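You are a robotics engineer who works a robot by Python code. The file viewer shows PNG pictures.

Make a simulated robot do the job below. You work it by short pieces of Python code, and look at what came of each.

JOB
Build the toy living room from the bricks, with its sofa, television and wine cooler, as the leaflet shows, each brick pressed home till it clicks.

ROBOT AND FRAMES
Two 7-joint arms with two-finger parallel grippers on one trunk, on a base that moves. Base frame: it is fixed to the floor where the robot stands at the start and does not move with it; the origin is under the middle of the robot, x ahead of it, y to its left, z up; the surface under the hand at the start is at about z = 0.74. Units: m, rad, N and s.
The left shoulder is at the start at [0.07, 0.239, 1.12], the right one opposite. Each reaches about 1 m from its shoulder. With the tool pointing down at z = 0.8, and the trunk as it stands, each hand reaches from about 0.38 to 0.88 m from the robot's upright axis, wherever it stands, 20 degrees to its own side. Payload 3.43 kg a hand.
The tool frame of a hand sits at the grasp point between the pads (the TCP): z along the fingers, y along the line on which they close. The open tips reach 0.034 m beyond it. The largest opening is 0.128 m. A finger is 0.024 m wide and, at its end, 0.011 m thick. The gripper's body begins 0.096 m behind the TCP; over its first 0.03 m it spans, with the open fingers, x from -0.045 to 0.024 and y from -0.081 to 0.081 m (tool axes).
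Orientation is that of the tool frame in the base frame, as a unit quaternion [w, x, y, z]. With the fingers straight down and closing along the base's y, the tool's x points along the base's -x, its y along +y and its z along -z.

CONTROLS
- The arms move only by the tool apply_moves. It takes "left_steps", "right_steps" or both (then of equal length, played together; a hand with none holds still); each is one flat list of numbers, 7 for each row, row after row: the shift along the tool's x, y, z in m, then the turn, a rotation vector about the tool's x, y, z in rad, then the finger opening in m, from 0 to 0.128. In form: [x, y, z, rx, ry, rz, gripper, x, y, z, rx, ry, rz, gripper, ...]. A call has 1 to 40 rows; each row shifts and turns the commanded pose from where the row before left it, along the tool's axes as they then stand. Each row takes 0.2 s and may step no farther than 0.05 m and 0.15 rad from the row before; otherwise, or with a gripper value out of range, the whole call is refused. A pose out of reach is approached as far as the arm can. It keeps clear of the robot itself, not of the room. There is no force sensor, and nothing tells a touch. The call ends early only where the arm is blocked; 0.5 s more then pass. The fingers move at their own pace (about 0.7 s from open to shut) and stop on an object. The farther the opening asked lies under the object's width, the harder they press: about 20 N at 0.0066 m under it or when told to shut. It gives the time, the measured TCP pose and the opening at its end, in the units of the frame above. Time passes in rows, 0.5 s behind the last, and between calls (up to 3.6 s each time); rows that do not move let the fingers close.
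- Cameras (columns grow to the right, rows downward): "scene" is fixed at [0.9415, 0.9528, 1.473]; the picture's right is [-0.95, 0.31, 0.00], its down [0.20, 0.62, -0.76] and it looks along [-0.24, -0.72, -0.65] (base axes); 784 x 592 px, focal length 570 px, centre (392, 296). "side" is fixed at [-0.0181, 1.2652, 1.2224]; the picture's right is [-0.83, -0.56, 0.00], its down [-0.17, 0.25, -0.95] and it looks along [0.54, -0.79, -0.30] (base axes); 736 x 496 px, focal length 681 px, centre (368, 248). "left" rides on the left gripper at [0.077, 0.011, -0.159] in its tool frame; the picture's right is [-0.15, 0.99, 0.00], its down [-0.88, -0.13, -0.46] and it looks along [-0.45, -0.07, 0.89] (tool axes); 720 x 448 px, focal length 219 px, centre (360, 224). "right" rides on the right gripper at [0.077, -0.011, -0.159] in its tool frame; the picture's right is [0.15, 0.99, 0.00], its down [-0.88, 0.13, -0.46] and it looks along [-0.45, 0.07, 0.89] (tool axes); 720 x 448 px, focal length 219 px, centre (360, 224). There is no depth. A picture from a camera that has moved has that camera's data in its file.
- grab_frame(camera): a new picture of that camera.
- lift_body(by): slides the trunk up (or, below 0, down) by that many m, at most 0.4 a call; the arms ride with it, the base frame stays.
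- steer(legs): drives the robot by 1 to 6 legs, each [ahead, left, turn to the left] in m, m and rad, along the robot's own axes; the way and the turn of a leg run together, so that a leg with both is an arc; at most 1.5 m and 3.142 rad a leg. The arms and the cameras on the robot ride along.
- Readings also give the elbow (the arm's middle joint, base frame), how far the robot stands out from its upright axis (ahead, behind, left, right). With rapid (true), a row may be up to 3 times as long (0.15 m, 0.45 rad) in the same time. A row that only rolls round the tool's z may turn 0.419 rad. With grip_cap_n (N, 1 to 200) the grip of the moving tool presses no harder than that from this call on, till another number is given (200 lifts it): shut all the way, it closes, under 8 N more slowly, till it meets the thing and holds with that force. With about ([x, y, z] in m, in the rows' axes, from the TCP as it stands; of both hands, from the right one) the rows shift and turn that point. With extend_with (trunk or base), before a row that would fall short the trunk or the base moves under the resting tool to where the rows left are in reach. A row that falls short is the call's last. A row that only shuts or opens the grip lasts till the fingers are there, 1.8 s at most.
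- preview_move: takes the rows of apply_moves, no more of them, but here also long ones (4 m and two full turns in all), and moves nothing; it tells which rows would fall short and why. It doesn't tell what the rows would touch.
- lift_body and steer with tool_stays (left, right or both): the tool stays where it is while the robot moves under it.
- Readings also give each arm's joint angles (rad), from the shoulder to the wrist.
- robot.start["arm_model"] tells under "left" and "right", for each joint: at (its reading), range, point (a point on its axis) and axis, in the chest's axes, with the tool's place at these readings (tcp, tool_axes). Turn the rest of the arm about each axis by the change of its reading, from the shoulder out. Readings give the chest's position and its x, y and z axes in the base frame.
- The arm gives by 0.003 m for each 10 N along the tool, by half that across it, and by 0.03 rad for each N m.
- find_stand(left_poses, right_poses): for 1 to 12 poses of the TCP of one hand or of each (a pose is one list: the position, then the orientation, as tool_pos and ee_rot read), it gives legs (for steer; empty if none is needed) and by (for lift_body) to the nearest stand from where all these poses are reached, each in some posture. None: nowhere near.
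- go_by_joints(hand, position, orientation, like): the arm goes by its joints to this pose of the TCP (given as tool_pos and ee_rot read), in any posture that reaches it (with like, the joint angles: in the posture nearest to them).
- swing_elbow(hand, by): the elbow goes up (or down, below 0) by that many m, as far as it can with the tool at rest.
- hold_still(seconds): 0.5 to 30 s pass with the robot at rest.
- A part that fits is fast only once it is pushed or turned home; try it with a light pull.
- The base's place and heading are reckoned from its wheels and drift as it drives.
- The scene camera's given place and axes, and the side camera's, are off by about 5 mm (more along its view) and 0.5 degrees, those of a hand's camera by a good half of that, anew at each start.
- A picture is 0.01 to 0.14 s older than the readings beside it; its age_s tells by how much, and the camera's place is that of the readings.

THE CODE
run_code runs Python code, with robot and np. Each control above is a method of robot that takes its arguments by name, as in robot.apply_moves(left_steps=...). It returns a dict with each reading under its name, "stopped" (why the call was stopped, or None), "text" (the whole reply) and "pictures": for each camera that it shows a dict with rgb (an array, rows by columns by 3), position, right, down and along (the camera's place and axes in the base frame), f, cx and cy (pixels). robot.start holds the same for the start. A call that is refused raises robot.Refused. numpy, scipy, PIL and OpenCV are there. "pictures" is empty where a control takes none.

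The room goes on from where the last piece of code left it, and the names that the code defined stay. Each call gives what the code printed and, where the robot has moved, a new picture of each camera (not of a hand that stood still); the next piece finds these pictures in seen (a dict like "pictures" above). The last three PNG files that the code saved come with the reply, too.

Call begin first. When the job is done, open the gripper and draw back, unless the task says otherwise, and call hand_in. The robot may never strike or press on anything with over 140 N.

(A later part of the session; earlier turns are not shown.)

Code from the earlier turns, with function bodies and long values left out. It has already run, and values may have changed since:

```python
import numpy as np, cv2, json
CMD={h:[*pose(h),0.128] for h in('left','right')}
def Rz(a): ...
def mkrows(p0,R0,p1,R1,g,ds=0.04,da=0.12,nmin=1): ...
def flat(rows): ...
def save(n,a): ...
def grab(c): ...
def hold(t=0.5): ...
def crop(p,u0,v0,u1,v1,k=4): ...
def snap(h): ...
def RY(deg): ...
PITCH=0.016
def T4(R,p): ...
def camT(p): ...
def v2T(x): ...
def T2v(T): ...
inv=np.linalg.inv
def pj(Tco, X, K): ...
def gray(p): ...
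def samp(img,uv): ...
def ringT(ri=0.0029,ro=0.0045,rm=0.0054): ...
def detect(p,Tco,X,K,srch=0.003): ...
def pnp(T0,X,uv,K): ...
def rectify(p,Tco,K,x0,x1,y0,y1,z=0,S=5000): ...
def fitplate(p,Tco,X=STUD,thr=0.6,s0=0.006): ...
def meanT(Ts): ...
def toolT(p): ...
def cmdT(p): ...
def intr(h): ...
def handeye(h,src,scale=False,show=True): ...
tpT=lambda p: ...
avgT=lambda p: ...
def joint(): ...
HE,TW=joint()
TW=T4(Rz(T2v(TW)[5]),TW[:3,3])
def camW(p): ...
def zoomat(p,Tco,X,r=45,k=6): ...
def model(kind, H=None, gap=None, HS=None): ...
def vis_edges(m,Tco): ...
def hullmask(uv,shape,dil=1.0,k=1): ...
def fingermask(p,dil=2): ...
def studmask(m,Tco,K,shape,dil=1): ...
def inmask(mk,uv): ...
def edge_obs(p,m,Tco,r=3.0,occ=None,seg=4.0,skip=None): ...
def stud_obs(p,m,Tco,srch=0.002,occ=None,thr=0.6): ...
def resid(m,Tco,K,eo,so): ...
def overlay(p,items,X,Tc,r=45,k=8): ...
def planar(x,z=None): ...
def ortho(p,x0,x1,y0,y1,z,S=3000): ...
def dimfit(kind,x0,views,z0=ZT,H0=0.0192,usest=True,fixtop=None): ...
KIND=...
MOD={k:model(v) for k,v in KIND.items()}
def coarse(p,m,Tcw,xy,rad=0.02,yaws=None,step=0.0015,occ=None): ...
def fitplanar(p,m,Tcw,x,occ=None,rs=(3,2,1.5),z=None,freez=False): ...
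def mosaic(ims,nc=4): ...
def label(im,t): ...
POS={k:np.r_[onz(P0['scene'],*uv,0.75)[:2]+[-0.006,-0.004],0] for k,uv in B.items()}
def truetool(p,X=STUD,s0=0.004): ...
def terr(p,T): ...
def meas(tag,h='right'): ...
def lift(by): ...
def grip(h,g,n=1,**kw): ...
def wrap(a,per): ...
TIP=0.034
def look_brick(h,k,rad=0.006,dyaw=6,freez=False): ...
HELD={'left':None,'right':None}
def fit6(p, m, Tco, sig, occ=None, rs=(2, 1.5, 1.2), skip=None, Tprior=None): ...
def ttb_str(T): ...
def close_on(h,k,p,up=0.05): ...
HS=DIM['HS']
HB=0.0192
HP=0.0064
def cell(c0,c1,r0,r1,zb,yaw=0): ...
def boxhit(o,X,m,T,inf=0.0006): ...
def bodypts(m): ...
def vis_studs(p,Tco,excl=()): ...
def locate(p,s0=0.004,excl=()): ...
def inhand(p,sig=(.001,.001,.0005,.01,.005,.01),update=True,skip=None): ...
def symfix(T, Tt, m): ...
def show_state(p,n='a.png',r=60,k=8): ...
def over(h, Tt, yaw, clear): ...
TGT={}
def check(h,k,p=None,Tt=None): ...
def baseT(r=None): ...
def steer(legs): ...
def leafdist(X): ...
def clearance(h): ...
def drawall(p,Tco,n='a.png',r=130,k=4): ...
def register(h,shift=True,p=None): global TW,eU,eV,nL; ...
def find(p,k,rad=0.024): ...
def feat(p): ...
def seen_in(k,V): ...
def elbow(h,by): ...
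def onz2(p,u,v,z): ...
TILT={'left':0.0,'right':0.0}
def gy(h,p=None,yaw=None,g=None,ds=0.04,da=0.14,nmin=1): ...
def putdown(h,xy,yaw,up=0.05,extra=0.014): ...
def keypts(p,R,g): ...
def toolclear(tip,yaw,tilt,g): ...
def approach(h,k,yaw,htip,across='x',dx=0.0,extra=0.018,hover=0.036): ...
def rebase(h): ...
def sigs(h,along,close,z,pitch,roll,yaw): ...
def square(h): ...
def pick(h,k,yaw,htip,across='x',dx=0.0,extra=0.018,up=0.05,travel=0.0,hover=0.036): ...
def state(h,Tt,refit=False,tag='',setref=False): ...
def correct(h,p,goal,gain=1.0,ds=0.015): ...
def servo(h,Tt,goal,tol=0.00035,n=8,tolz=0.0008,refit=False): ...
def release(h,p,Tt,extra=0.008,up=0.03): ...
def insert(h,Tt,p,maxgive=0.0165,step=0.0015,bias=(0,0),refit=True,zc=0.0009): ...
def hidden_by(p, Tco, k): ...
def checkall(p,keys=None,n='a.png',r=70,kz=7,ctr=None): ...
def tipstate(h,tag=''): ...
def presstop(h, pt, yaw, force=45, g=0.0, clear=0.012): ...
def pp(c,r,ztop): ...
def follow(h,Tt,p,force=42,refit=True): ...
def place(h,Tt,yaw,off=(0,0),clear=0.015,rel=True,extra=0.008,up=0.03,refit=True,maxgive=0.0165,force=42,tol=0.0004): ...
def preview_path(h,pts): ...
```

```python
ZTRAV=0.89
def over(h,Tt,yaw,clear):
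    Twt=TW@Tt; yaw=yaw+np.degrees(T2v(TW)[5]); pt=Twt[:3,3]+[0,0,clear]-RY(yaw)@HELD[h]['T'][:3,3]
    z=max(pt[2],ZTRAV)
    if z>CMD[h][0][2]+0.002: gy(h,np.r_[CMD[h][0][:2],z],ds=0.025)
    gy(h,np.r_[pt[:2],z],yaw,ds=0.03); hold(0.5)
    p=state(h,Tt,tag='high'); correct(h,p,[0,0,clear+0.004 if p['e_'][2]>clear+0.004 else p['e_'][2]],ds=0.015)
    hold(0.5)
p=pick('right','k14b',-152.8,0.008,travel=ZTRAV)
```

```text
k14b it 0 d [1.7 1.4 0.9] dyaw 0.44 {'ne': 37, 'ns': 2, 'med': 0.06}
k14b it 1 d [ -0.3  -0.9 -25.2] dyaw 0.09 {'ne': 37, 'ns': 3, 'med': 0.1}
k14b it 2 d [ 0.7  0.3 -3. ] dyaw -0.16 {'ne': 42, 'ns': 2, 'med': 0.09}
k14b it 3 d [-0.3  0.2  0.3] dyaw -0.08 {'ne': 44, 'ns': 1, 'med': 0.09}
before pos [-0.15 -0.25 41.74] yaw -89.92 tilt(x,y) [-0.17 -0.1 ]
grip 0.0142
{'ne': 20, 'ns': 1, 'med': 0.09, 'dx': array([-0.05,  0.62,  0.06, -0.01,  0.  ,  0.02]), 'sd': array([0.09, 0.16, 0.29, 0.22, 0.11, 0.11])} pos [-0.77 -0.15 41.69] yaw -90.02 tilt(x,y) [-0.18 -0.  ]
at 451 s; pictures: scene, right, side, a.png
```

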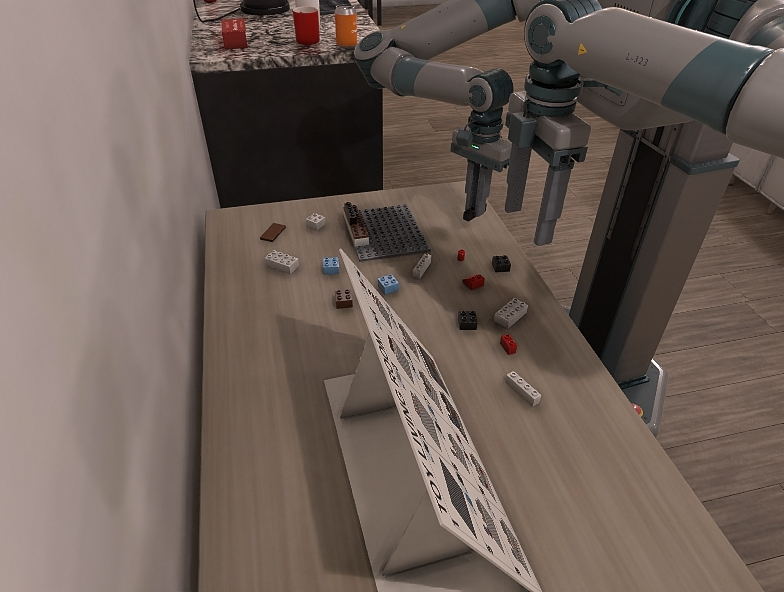

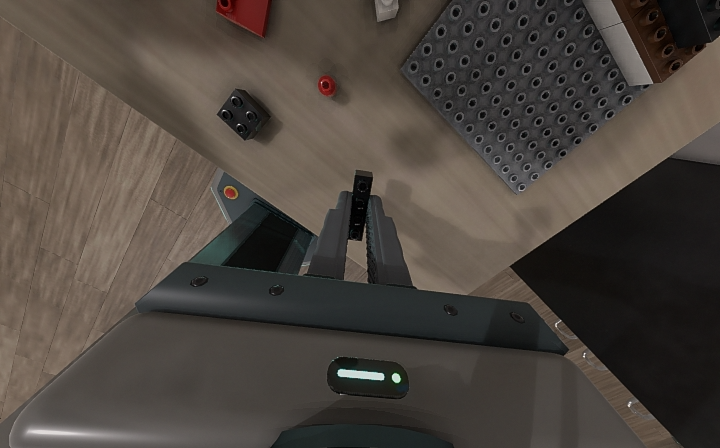

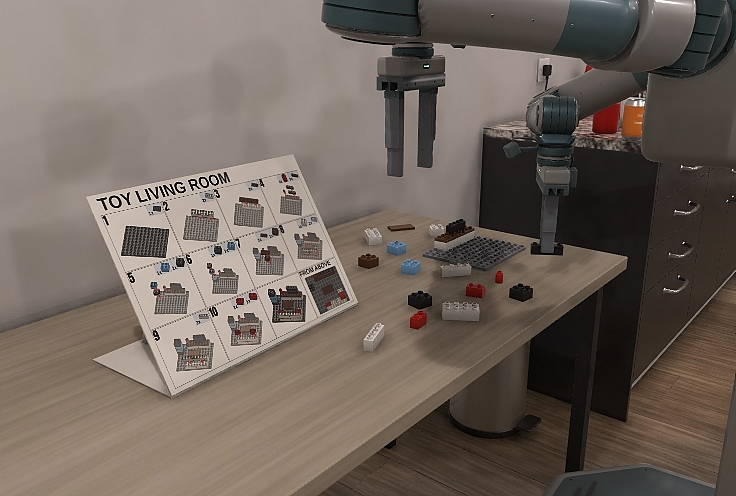

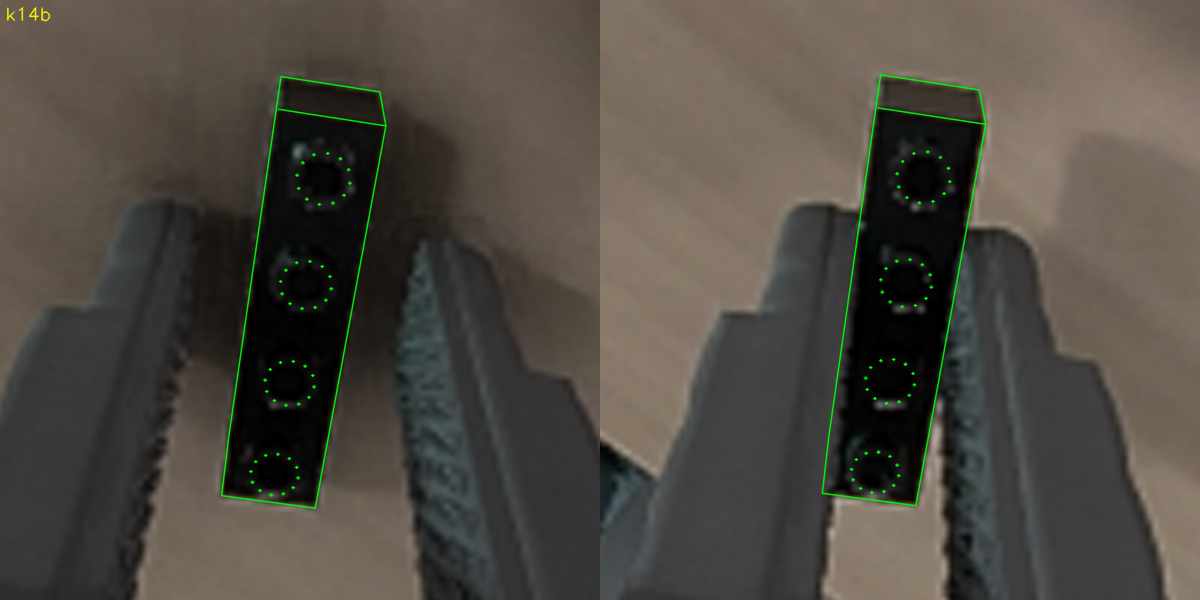

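```python
TGT['k14b']=cell(6,9,0,0,2*HB+HP)
p,ok=place('right',TGT['k14b'],-90)
if ok: presstop('right',pp(7.5,0,3*HB+HP),-90,force=52)
```

```text
high err [ 2.42 -2.89 55.81] rot [ 0.3 -0.1 -0. ] n 107 give -1.3 plate [-0.2  1.9]
servo err [-1.29  0.6  18.85] rot [ 0.3 -0.  -0. ] n 104 give -1.4 plate [0.4 2.2]
servo err [-0.44  0.4   6.95] rot [ 0.3 -0.   0. ] n 104 give -0.7 plate [0.8 2. ]
servo err [ 0.21 -0.21  6.16] rot [ 0.3 -0.1 -0. ] n 104 give -0.7 plate [1.  1.9]
ref err [ 0.2  -0.21  6.16] rot [ 0.3 -0.1 -0. ] n 104 give -0.7 plate [1.  1.9] slip [-0.  0.  0.] [ 0.  0. -0.]
down err [-0.69 -0.13  4.18] rot [ 0.3 -0.1 -0. ] n 104 give -1.2 plate [1.  2.3] slip [ 0.2 -0.   0.6] [ 0.1 -0.1  0. ]
down err [-0.78 -0.1   4.12] rot [ 0.3 -0.1  0. ] n 104 give 0.2 plate [1.1 2.3] slip [ 0.1 -0.   0.6] [ 0.1 -0.1  0. ]
down err [ 0.26 -0.02  2.87] rot [ 0.3 -0.1  0. ] n 104 give 0.5 plate [0.9 1.3] slip [0.1 0.  0.4] [ 0.1  0.  -0. ]
down err [ 0.25 -0.04  2.77] rot [ 0.2 -0.1  0. ] n 104 give 1.9 plate [0.9 1.3] slip [ 0.  -0.   0.1] [ 0. -0.  0.]
down err [ 0.29 -0.01  0.8 ] rot [ 0.  -0.1 -0. ] n 104 give 1.9 plate [0.8 1.7] slip [ 0.1 -0.1  0.6] [ 0.2 -0.   0. ]
CLICK
home err [ 0.24 -0.05  0.18] rot [ 0.2 -0.1  0. ] n 104 give 3.3 plate [0.2 2.5] slip [ 0.  -0.   0.4] [ 0.1 -0.   0. ]
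home err [ 0.25 -0.04  0.09] rot [ 0.3 -0.1  0. ] n 104 give 5.2 plate [0.3 2.6] slip [ 0.  -0.   0.4] [ 0.2 -0.   0. ]
home err [ 0.27 -0.   -0.  ] rot [ 0.4 -0.1  0. ] n 104 give 7.1 plate [0.3 2.6] slip [ 0.  -0.   0.4] [ 0.2 -0.  -0. ]
home err [ 0.28 -0.   -0.03] rot [ 0.4 -0.1  0. ] n 104 give 9.1 plate [0.3 2.6] slip [ 0.  -0.  -0.1] [-0. -0.  0.]
home err [ 0.35  0.14 -1.14] rot [ 0.2 -0.2  0. ] n 104 give 10.0 plate [1.  2.6] slip [0.1 0.  1.9] [-0.1  0.  -0. ]
slipping, stop
unloaded err [ 0.31  0.21 -1.38] rot [ 0.2 -0.1  0.1] n 104 give 0.0 plate [1.1 2.6] slip [0.1 0.  2.2] [-0.1 -0.   0. ]
check k14b {'ne': 33, 'ns': 4, 'med': 0.13, 'dx': array([ 0.48, -0.03, -0.03, -0.02, -0.44,  0.01]), 'sd': array([0.14, 0.27, 0.66, 0.43, 0.4 , 0.14])}
xy [0.1 0.2] 1N 0.81 | 5N 0.10 | 12N 0.10 | 18N 0.00 | 25N 0.05 | 32N 0.01 | 38N 0.00 | 45N -0.04 | 51N -0.17
eased 7N -0.01
at 474 s; pictures: scene, right, side, a.png, b.png
```

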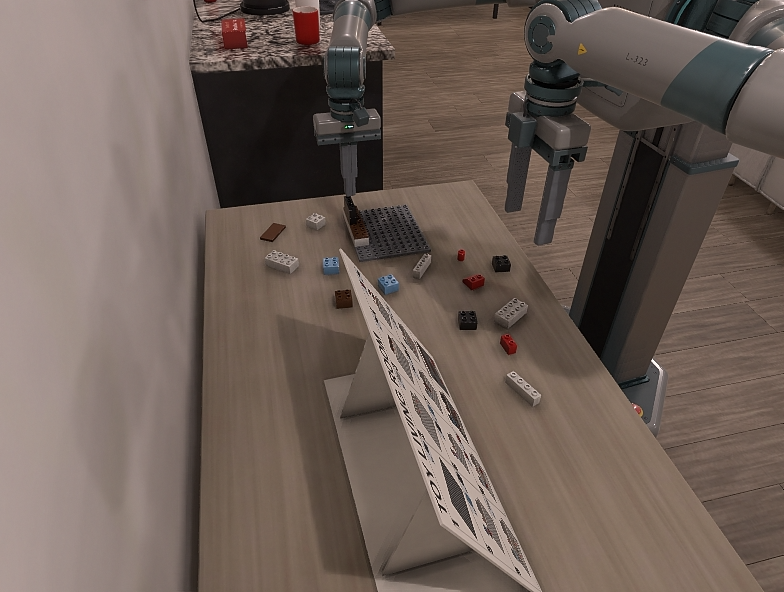

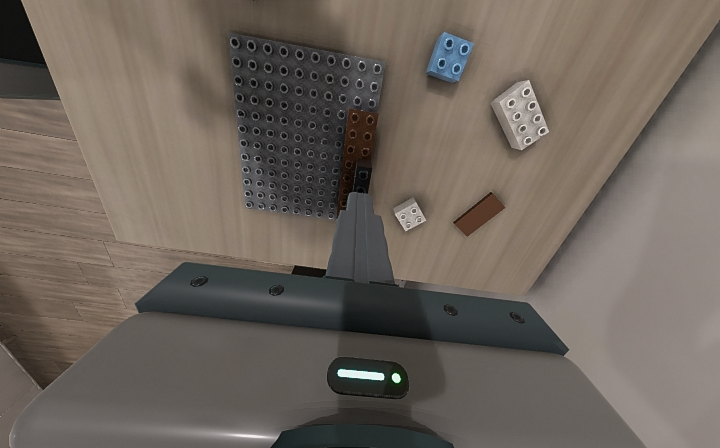

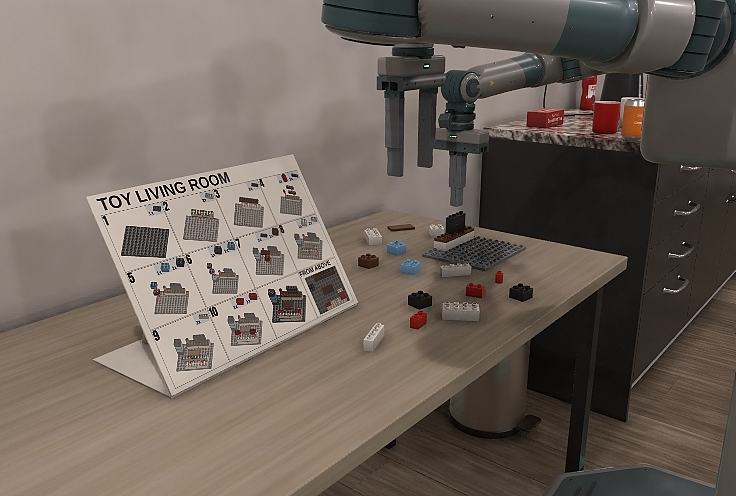

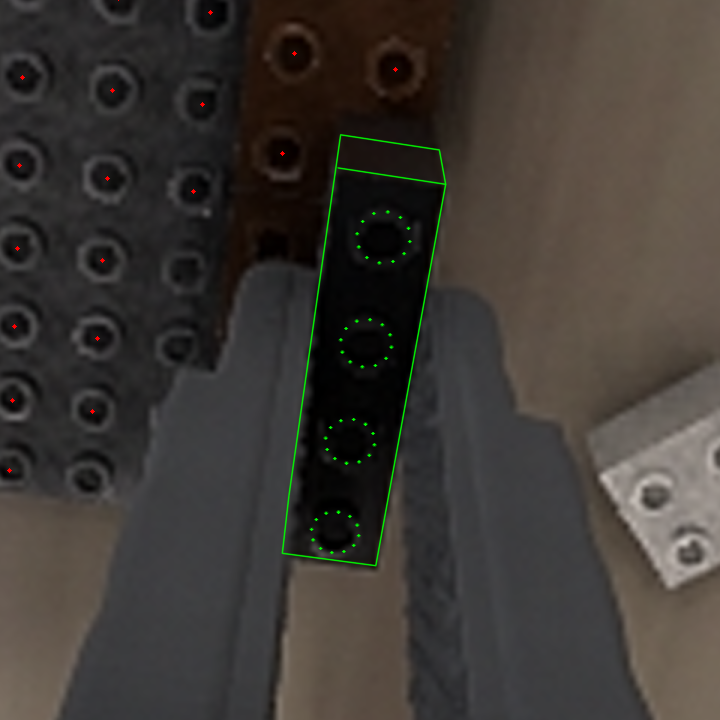

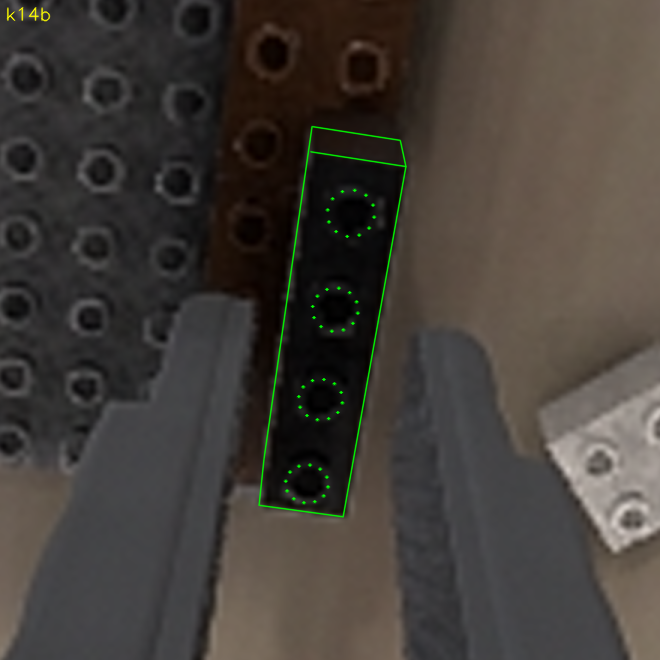

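```python
def locate(p,s0=0.004,excl=()):
    global TW
    T0=inv(camW(p))@TW; X=vis_studs(p,T0,excl); Tco,n,e=fitplate(p,T0,X,s0=s0); p['n'],p['e']=n,e
    assert n>=12 and e<0.3,(n,e)
    Tw=camW(p)@Tco; a=0.15
    TW=T4(Rz(T2v(TW)[5]*(1-a)+a*T2v(Tw)[5]),np.r_[TW[:2,3]*(1-a)+a*Tw[:2,3],TW[2,3]])
    return Tco
gy('right',np.r_[CMD['right'][0][:2],ZTRAV]); gy('right',[0.52,0.02,ZTRAV],-110,0.06); gy('right',[0.52,0.02,0.83]); hold(0.5)
p=snap('right'); Tco=locate(p); Tcw=Tco@inv(TW); occ=fingermask(p)
for gap in(0.0003,0.0008,0.0013,0.0018):
    m=model(KIND['cyl'],gap=gap,HS=0.0042); x,sc=coarse(p,m,Tcw,POS['cyl'][:2],0.008,None,0.001,occ); x,inf=fitplanar(p,m,Tcw,x,occ); print(gap,x,inf)
save('a.png',overlay(p,[(m,Tcw@planar(x),(0,255,0))],[0,0,0.01],Tcw@planar(x),25,16))
```

```text
0.0003 [0.4881 0.06   0.    ] {'ne': 34, 'ns': 1, 'med': 0.23}
0.0008 [0.488 0.06  0.   ] {'ne': 33, 'ns': 1, 'med': 0.13}
0.0013 [0.4881 0.0601 0.    ] {'ne': 31, 'ns': 1, 'med': 0.15}
0.0018 [0.4885 0.0601 0.    ] {'ne': 27, 'ns': 1, 'med': 0.11}
at 478 s; pictures: scene, right, side, a.png
```

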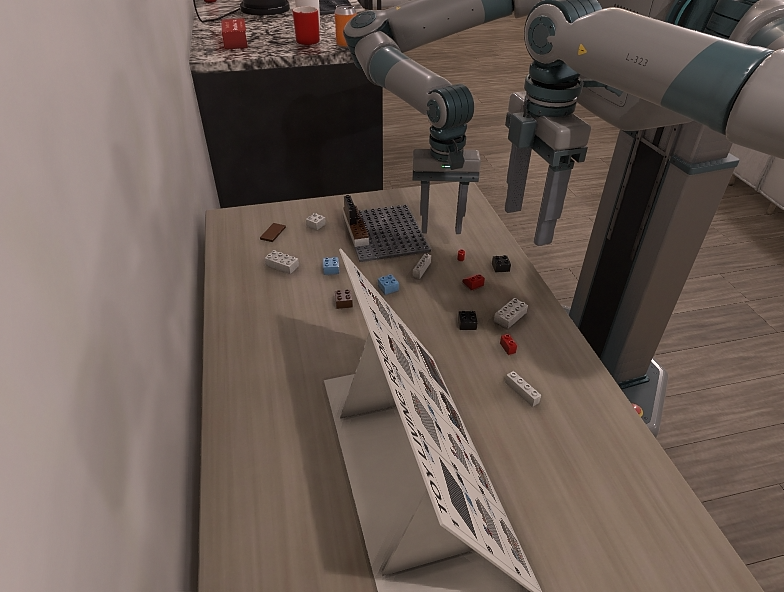

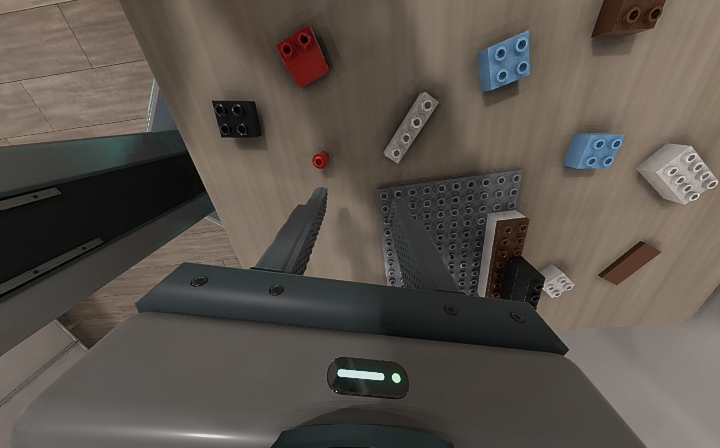

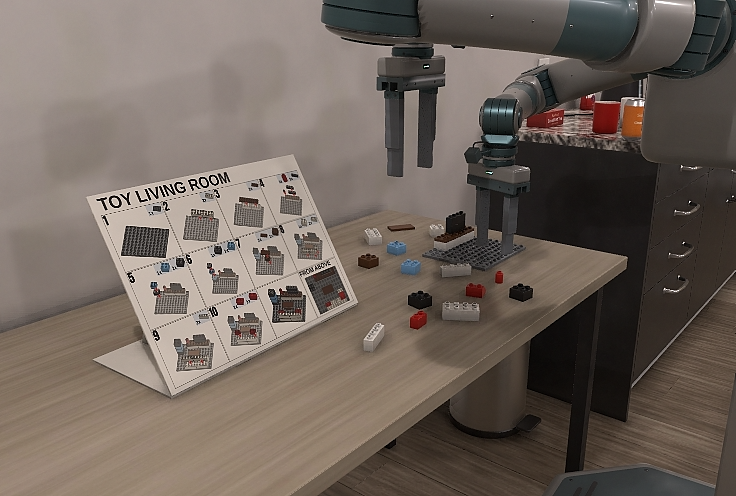

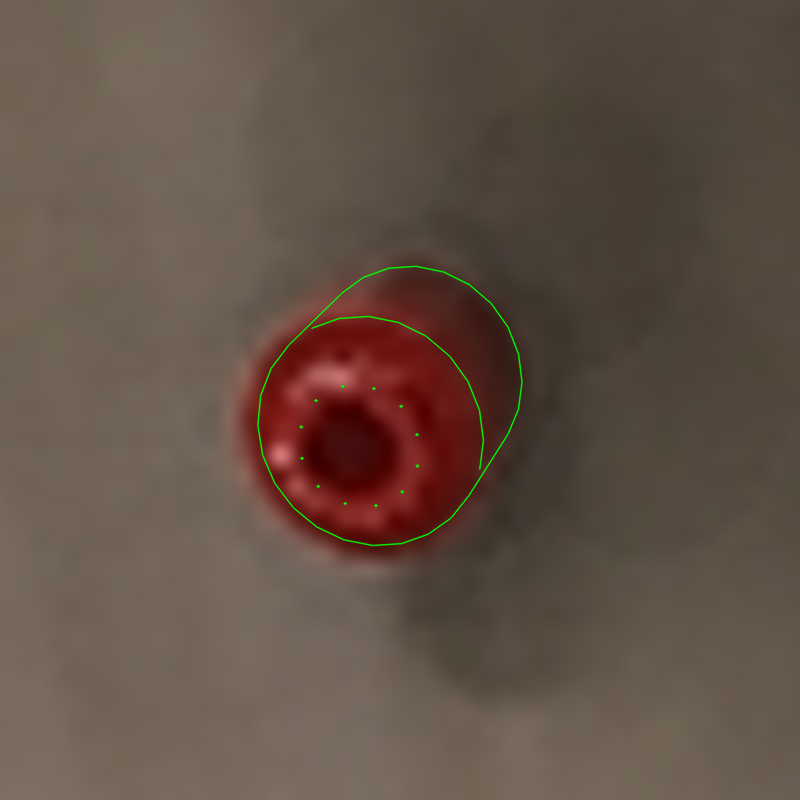

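```python
MOD['cyl']=model(KIND['cyl'],gap=0.0009,HS=0.0042); POS['cyl']=np.array([0.488,0.060,np.radians(-3)])
p=pick('right','cyl',-93,0.007,travel=0.83)
```

```text
cyl it 0 d [0.3 1.2 3.1] dyaw 0 {'ne': 31, 'ns': 1, 'med': 0.08}
cyl it 1 d [ -0.6   0.7 -27.2] dyaw 0 {'ne': 31, 'ns': 1, 'med': 0.09}
cyl it 2 d [-0.   0.2 -3. ] dyaw 0 {'ne': 30, 'ns': 1, 'med': 0.06}
cyl it 3 d [-0.1  1.  -0. ] dyaw 0 {'ne': 30, 'ns': 1, 'med': 0.06}
cyl it 4 d [-0.1  1.2  0.1] dyaw 0 {'ne': 30, 'ns': 1, 'med': 0.08}
cyl it 5 d [ 0.2 -0.7 -0.6] dyaw 0 {'ne': 30, 'ns': 1, 'med': 0.07}
before pos [-0.63  0.21 41.6 ] yaw 90.03 tilt(x,y) [-0.26 -0.07]
grip 0.0145
{'ne': 17, 'ns': 0, 'med': 0.08, 'dx': array([ 0.05, -0.49,  0.06,  0.03,  0.  , -0.  ]), 'sd': array([0.12, 0.17, 0.29, 0.22, 0.11, 0.11])} pos [-1.12 -0.15 41.54] yaw 90.00 tilt(x,y) [-0.29  0.  ]
at 486 s; pictures: scene, right, side, a.png
```

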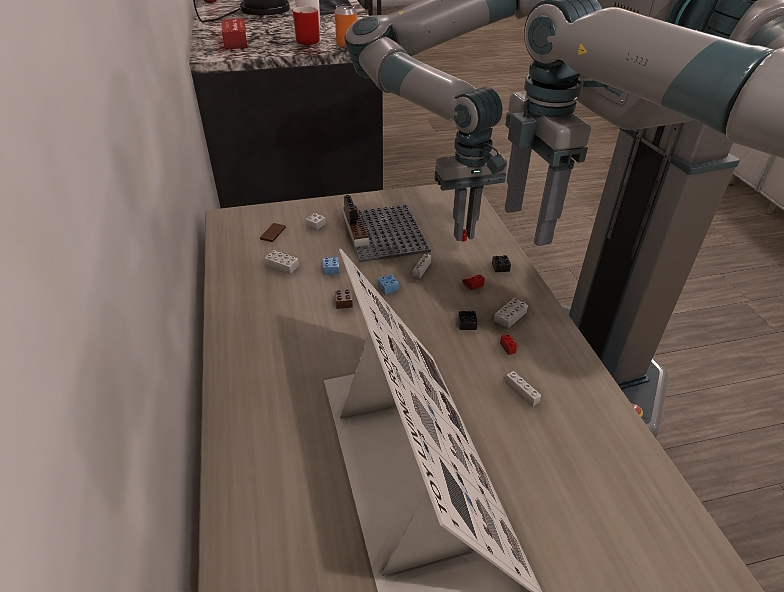

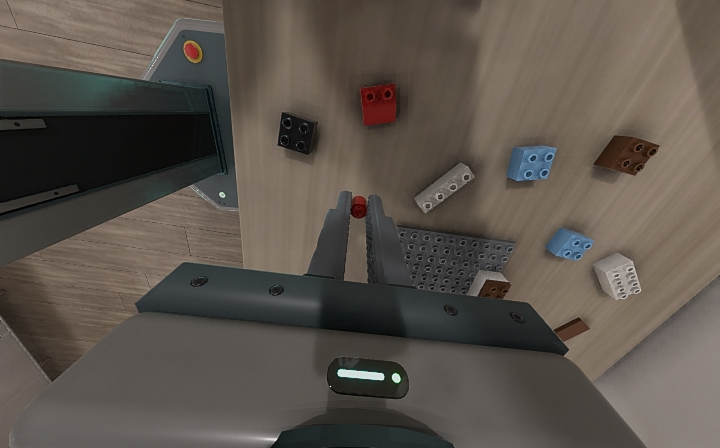

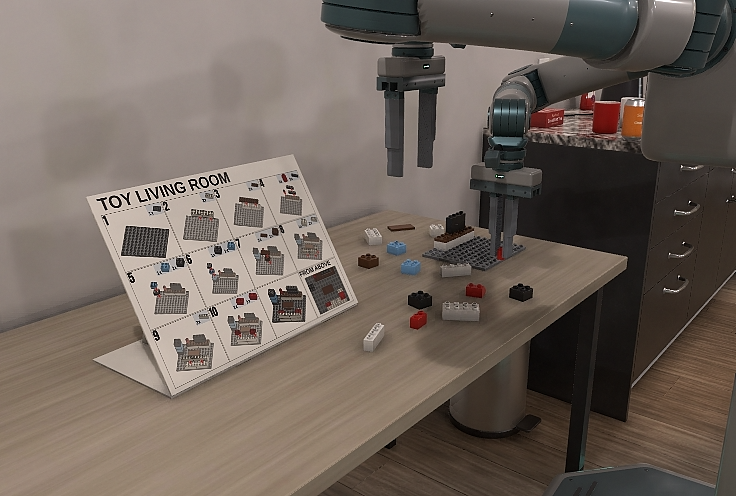

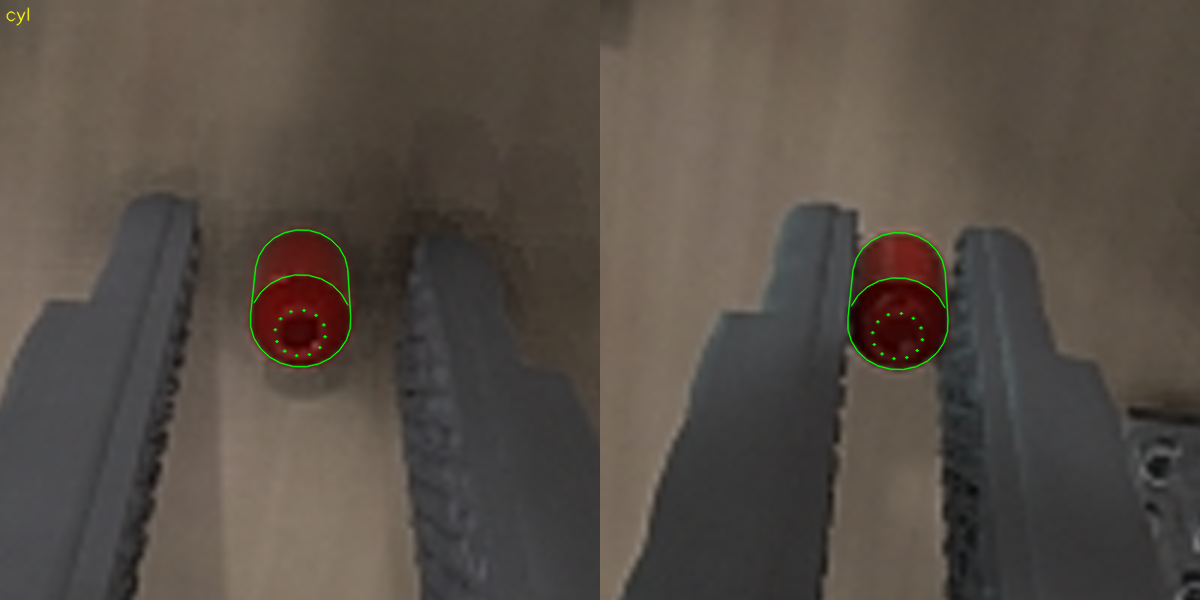

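```python
TGT['cyl']=cell(3,3,0,0,HB+HP)
p,ok=place('right',TGT['cyl'],-90,force=25)
if ok: presstop('right',pp(3,0,2*HB+HP),-90,force=30)
```

```text
high err [ 0.78 -5.38 75.35] rot [ 0.6 -0.   0. ] n 90 give -1.1 plate [0.2 2.3]
servo err [ 0.75  1.38 18.63] rot [ 0.4 -0.1  0. ] n 77 give -1.5 plate [0.2 1.5]
servo err [-0.8   0.62  5.97] rot [ 0.3 -0.   0. ] n 69 give -1.7 plate [0.3 1.5]
servo err [-0.71 -0.33  5.98] rot [ 0.4 -0.1  0. ] n 71 give -1.9 plate [1.5 1.7]
servo err [-0.35  0.54  6.03] rot [ 0.4 -0.1  0. ] n 70 give -2.1 plate [-0.   1.2]
servo err [0.02 0.69 6.02] rot [ 0.4 -0.   0. ] n 70 give -2.3 plate [-0.1  1. ]
servo err [0.02 0.71 6.06] rot [ 0.4 -0.   0. ] n 71 give -2.4 plate [-0.   0.8]
servo err [ 0.35 -0.1   6.95] rot [ 0.4 -0.   0. ] n 71 give -1.7 plate [0.3 0.1]
ref err [ 0.35 -0.1   6.95] rot [ 0.4 -0.   0. ] n 71 give -1.7 plate [0.3 0.1] slip [0. 0. 0.] [ 0. -0. -0.]
down err [-0.07 -0.22  5.7 ] rot [ 0.3 -0.1  0. ] n 71 give -1.4 plate [0.  0.6] slip [ 0.  0. -0.] [-0. -0.  0.]
down err [-0.34 -0.14  4.67] rot [ 0.4 -0.1  0. ] n 70 give -0.9 plate [-0.4  0.2] slip [ 0.  0. -0.] [-0. -0.  0.]
down err [ 0.05 -0.18  3.16] rot [ 0.3 -0.1  0. ] n 71 give -0.9 plate [0.3 0.7] slip [0.  0.  0.2] [ 0.1  0.  -0. ]
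down err [ 0.08 -0.18  2.73] rot [ 0.3 -0.   0. ] n 71 give 0.1 plate [0.3 0.6] slip [-0.   0.   0.1] [-0. -0.  0.]
down err [ 0.11 -0.19  0.99] rot [ 0.3  0.1 -0. ] n 71 give -0.1 plate [ 1.  -0.2] slip [0.  0.  0.4] [ 0.1  0.  -0. ]
down err [ 0.1  -0.13 -0.21] rot [ 0.3 -0.   0. ] n 71 give 0.2 plate [0.1 0.1] slip [-0.  0.  0.] [ 0.1  0.  -0. ]
CLICK
home err [ 0.11 -0.12 -0.21] rot [ 0.3 -0.   0. ] n 71 give 2.2 plate [0.1 0.1] slip [0.  0.  0.1] [ 0.1  0.  -0. ]
home err [ 0.1  -0.14 -0.33] rot [ 0.3 -0.   0. ] n 71 give 4.1 plate [0.1 0. ] slip [ 0.   0.  -0.1] [ 0.  0. -0.]
home err [ 0.12 -0.12 -0.36] rot [ 0.3 -0.1  0. ] n 71 give 6.0 plate [ 0.5 -0.3] slip [-0.  0. -0.] [ 0.  0. -0.]
unloaded err [ 0.14 -0.12 -0.37] rot [ 0.2 -0.1  0. ] n 71 give -0.7 plate [ 0.5 -0.2] slip [-0.  0.  0.] [ 0.1  0.  -0. ]
check cyl {'ne': 32, 'ns': 1, 'med': 0.16, 'dx': array([-0.03,  0.08,  0.28,  0.23,  0.04,  0.  ]), 'sd': array([0.14, 0.28, 0.97, 0.49, 0.43, 0.17])}
xy [0.6 0.4] 1N 1.86 | 3N 0.32 | 9N 0.14 | 15N 0.08 | 22N 0.12 | 28N 0.03
eased 7N 0.17
at 508 s; pictures: scene, right, side, a.png, b.png
```

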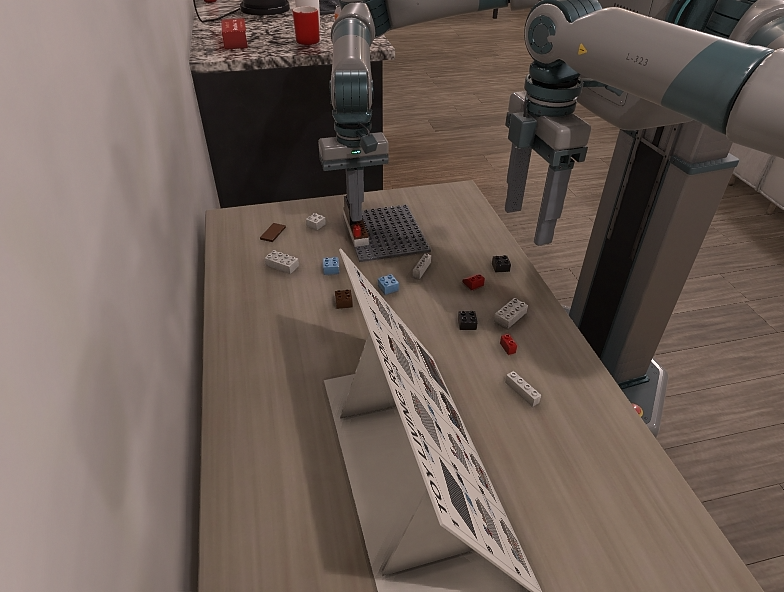

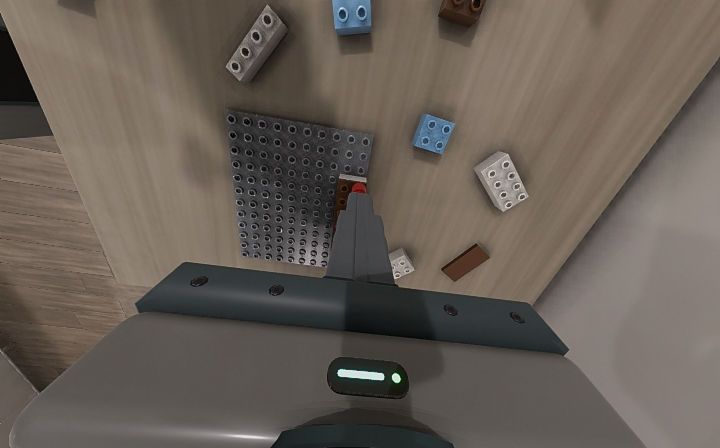

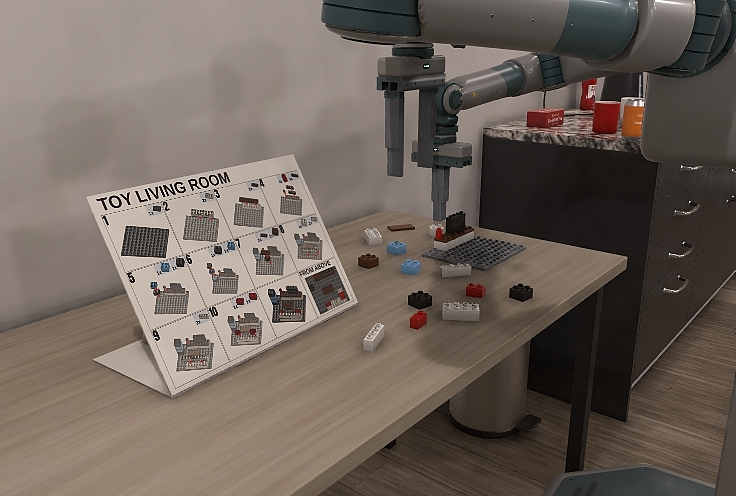

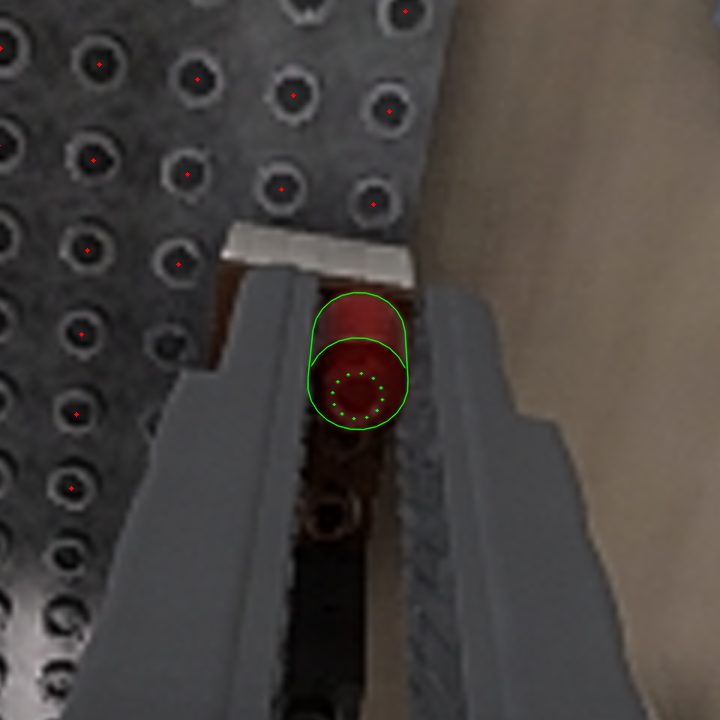

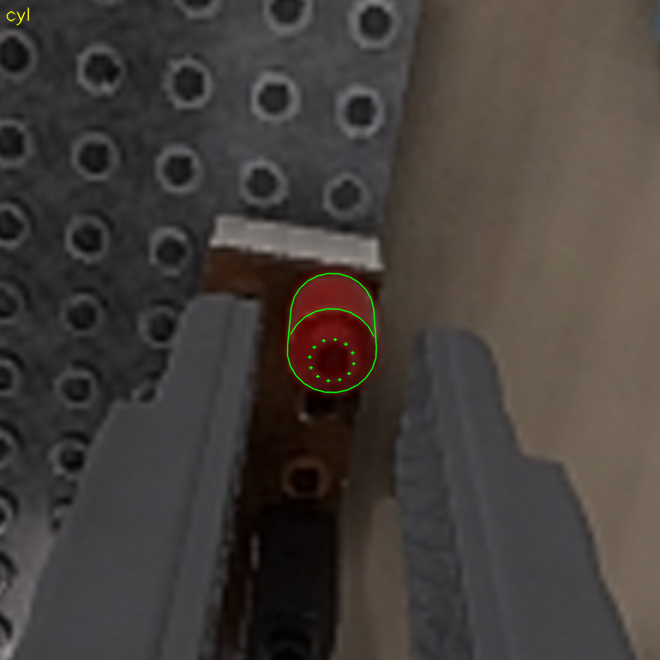

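```python
gy('left',[0.52,0.52,1.06]); gy('right',np.r_[CMD['right'][0][:2],ZTRAV])
print(POS['k22a'][:2],np.degrees(POS['k22a'][2]))
p0,R0,g=CMD['right']; rows=mkrows(p0,R0,np.array([0.42,0.116,ZTRAV]),RY(-102),g,.1,.3)+mkrows(np.array([0.42,0.116,ZTRAV]),RY(-102),np.array([0.42,0.116,0.78]),RY(-102),g,.1,.3)
t=robot.preview_move(right_steps=flat(rows))['text']; print(t)
if t.startswith('every row'): p=pick('right','k22a',-102.2,0.008,travel=ZTRAV)
```

```text
[0.4187 0.116 ] 77.84879609686885
every row is in reach
k22a it 0 d [0.7 0.1 4.6] dyaw -89.44 {'ne': 34, 'ns': 2, 'med': 0.07}
Traceback (most recent call last):
  File "code64", line 6, in <module>
    if t.startswith('every row'): p=pick('right','k22a',-102.2,0.008,travel=ZTRAV)
                                    ~~~~^^^^^^^^^^^^^^^^^^^^^^^^^^^^^^^^^^^^^^^^^^
  File "code53", line 19, in pick
    p=approach(h,k,yaw,htip,across,dx,extra,hover); ov=p['ov']
  File "code51", line 16, in approach
    assert np.linalg.norm(d[:2])<(0.015 if it==0 else 0.005) and abs(dyaw)<10
           ^^^^^^^^^^^^^^^^^^^^^^^^^^^^^^^^^^^^^^^^^^^^^^^^^^^^^^^^^^^^^^^^^^
AssertionError
at 516 s; pictures: scene, right, left, side
```

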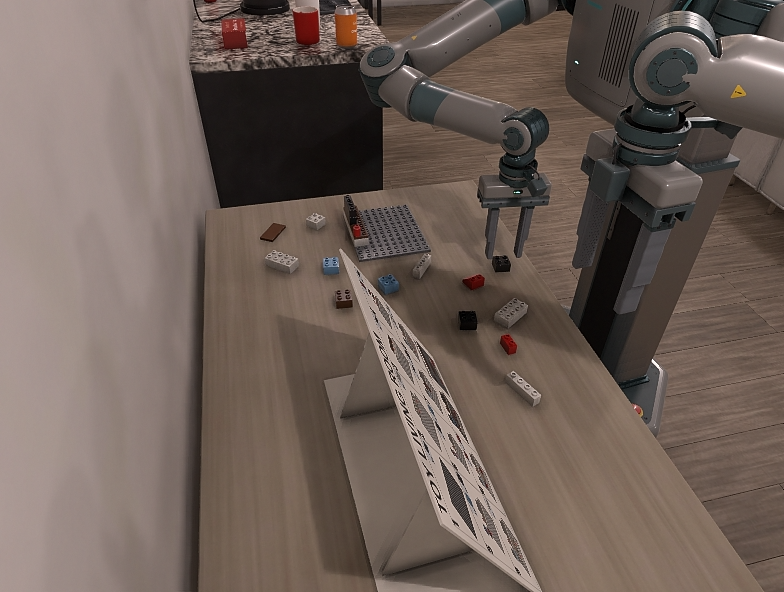

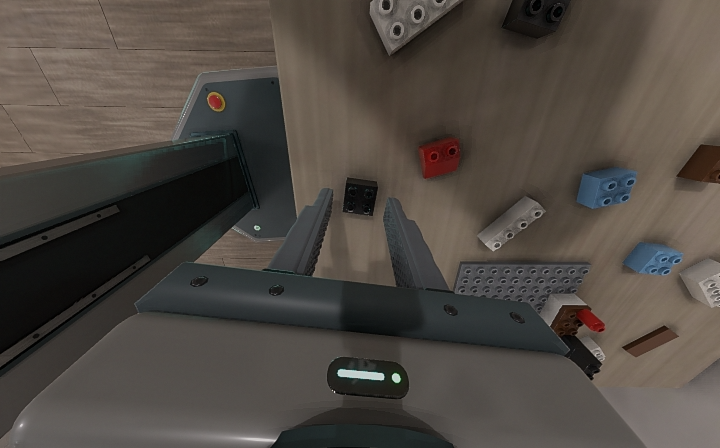

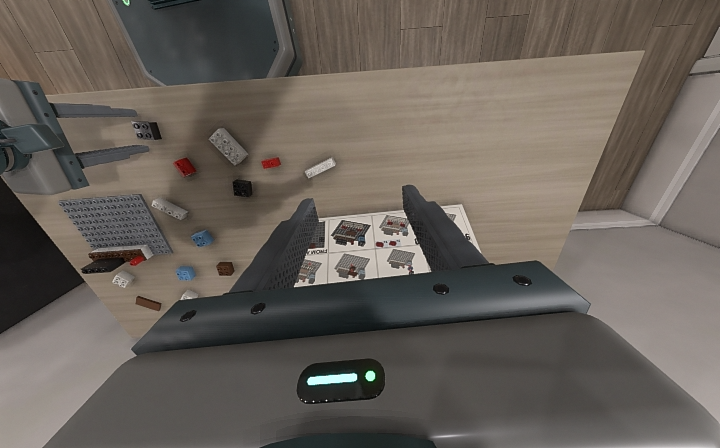

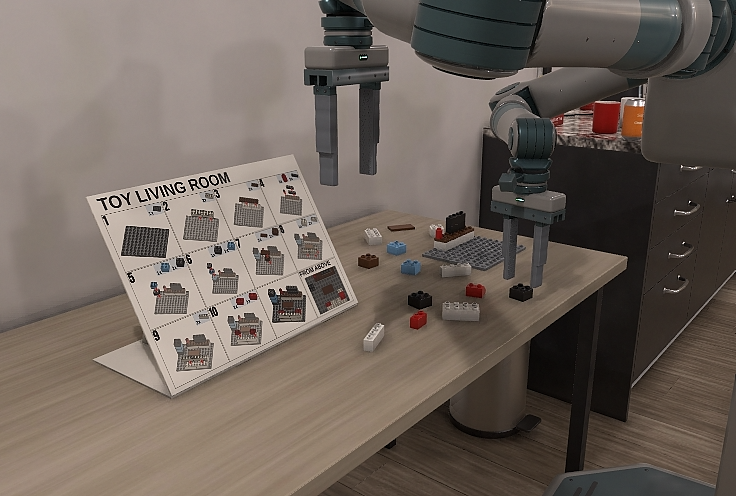

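```python
_pick=pick
def pick(h,k,yaw,htip,across='x',**kw):
    m=MOD[k]
    if m['t']=='brick' and abs(m['a']-m['b'])<1e-6:
        want=yaw-90; POS[k][2]=np.radians(want+wrap(np.degrees(POS[k][2])-want,90))
    return _pick(h,k,yaw,htip,across,**kw)
p=pick('right','k22a',-102,0.008)
```

```text
k22a it 0 d [-1.   0.6  4.2] dyaw 0.61 {'ne': 36, 'ns': 4, 'med': 0.09}
k22a it 1 d [ -0.2   0.1 -26.3] dyaw 0.09 {'ne': 33, 'ns': 3, 'med': 0.06}
k22a it 2 d [-0.9 -1.1 -1.8] dyaw 0.05 {'ne': 35, 'ns': 3, 'med': 0.07}
k22a it 3 d [-0.5 -0.3 -0.7] dyaw -0.0 {'ne': 37, 'ns': 3, 'med': 0.07}
before pos [-0.37 -0.41 42.71] yaw -90.00 tilt(x,y) [-0.27 -0.01]
grip 0.0307
{'ne': 22, 'ns': 2, 'med': 0.08, 'dx': array([ 0.  , -0.25, -0.06,  0.05,  0.  , -0.  ]), 'sd': array([0.12, 0.15, 0.28, 0.22, 0.11, 0.11])} pos [-0.12 -0.2  42.78] yaw -90.00 tilt(x,y) [-0.22 -0.  ]
at 522 s; pictures: scene, right, side, a.png
```

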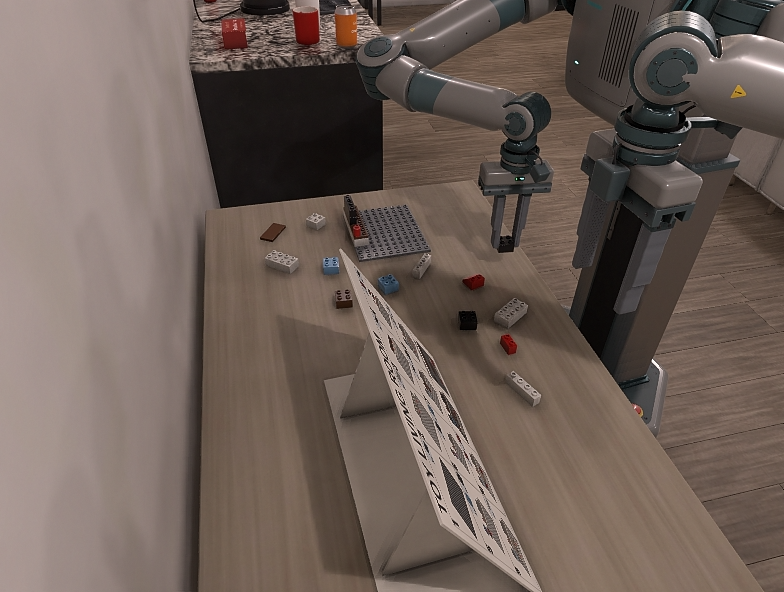

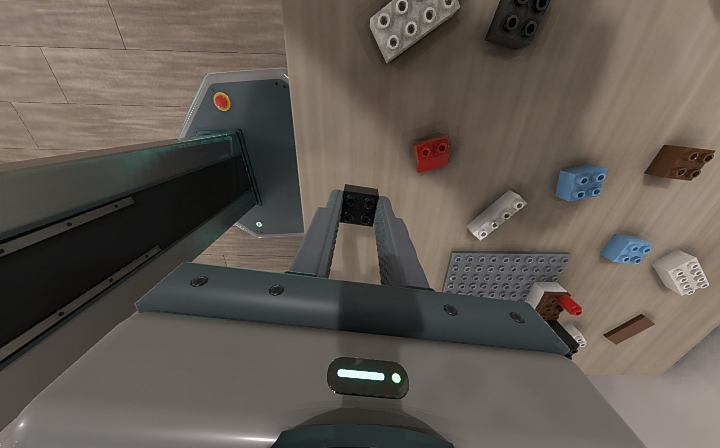

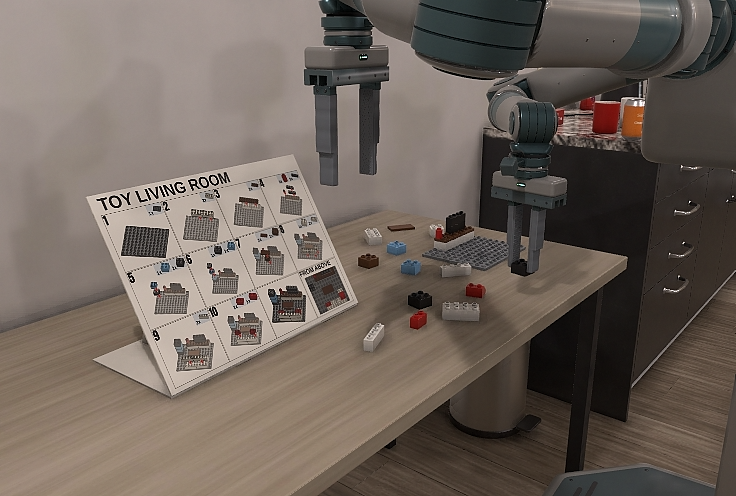

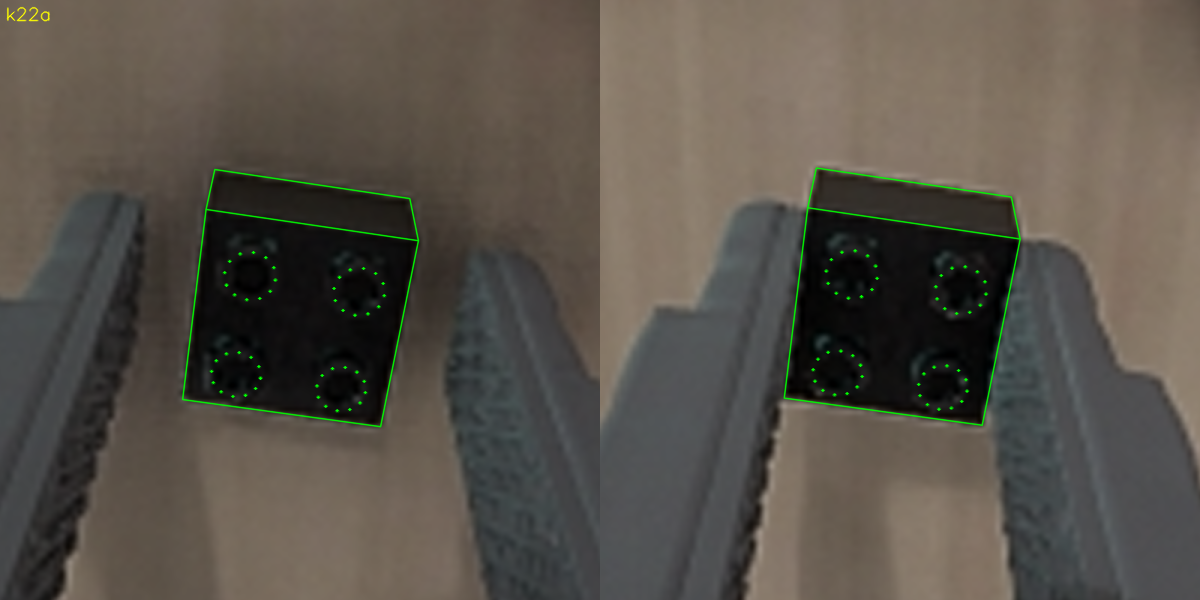

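```python
TGT['k22a']=cell(0,1,2,3,0)
p,ok=place('right',TGT['k22a'],-90,force=30)
if ok: presstop('right',pp(0.5,2.5,HB),-90,force=48)
```

```text
high err [ 0.8  -1.4  98.03] rot [ 0.2 -0.   0.1] n 43 give -2.8 plate [-1.  -0.5]
servo err [ 2.06  0.98 19.64] rot [ 0.4 -0.1  0. ] n 27 give -2.1 plate [-0.8  1. ]
servo err [-0.61  0.63  6.47] rot [ 0.4  0.1 -0. ] n 28 give -1.9 plate [ 0.  -0.3]
servo err [-0.63 -0.2   5.63] rot [ 0.4  0.  -0. ] n 28 give -2.4 plate [0.1 0. ]
servo err [0.16 0.28 6.5 ] rot [ 0.3 -0.1  0. ] n 28 give -2.1 plate [-0.6  0. ]
ref err [0.16 0.29 6.5 ] rot [ 0.3 -0.1  0. ] n 28 give -2.1 plate [-0.5  0. ] slip [ 0. -0.  0.] [0. 0. 0.]
down err [-0.4  -0.23  4.7 ] rot [0.3 0.  0. ] n 28 give -2.4 plate [-1.1 -0.5] slip [-0.  0.  0.] [0. 0. 0.]
down err [0.16 0.01 4.  ] rot [ 0.3 -0.1 -0. ] n 26 give -1.6 plate [-1.   0.2] slip [ 0.  -0.1  0. ] [-0.1  0.   0. ]
down err [0.09 0.02 3.64] rot [ 0.2 -0.2  0. ] n 24 give -0.5 plate [-0.8  0.2] slip [-0.  -0.1  0. ] [-0.2 -0.   0. ]
down err [ 0.16 -0.01  3.16] rot [ 0.2 -0.1 -0. ] n 23 give 0.5 plate [-0.3 -0. ] slip [ 0.  -0.2  0. ] [-0.3  0.   0. ]
down err [ 0.2  -0.01  3.09] rot [ 0.3  0.  -0. ] n 23 give 2.5 plate [-0.2 -0. ] slip [ 0.  -0.2  0. ] [-0.3 -0.   0. ]
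down err [ 0.1  -0.02  0.41] rot [ 0.2 -0.   0. ] n 23 give 1.8 plate [ 0.1 -0.4] slip [0.  0.1 0. ] [0.2 0.  0. ]
CLICK
home err [ 0.14 -0.03  0.11] rot [ 0.2  0.  -0. ] n 23 give 3.5 plate [ 0.1 -0.4] slip [-0.   0.   0.1] [0.1 0.  0. ]
home err [ 0.15 -0.02  0.07] rot [ 0.2  0.  -0. ] n 23 give 5.4 plate [ 0.1 -0.3] slip [0.  0.  0.1] [ 0.1  0.  -0. ]
home err [ 0.15 -0.02  0.06] rot [ 0.1 -0.  -0. ] n 23 give 7.4 plate [ 0.1 -0.2] slip [-0.  0.  0.] [ 0.1  0.  -0. ]
unloaded err [ 0.21 -0.04  0.13] rot [ 0.2  0.1 -0.1] n 23 give -1.1 plate [ 0.1 -0.2] slip [0.2 0.1 0. ] [ 0.1  0.1 -0. ]
check k22a {'ne': 32, 'ns': 4, 'med': 0.07, 'dx': array([ 0.13,  0.03,  0.34, -0.06,  0.01, -0.02]), 'sd': array([0.17, 0.23, 0.78, 0.41, 0.44, 0.16])}
xy [0.2 0.1] -0N 0.40 | 5N -0.13 | 11N -0.19 | 17N -0.31 | 24N -0.39 | 30N -0.40 | 37N -0.36 | 43N -0.44 | 50N -0.45
eased 7N -0.31
at 548 s; pictures: scene, right, side, a.png, b.png
```

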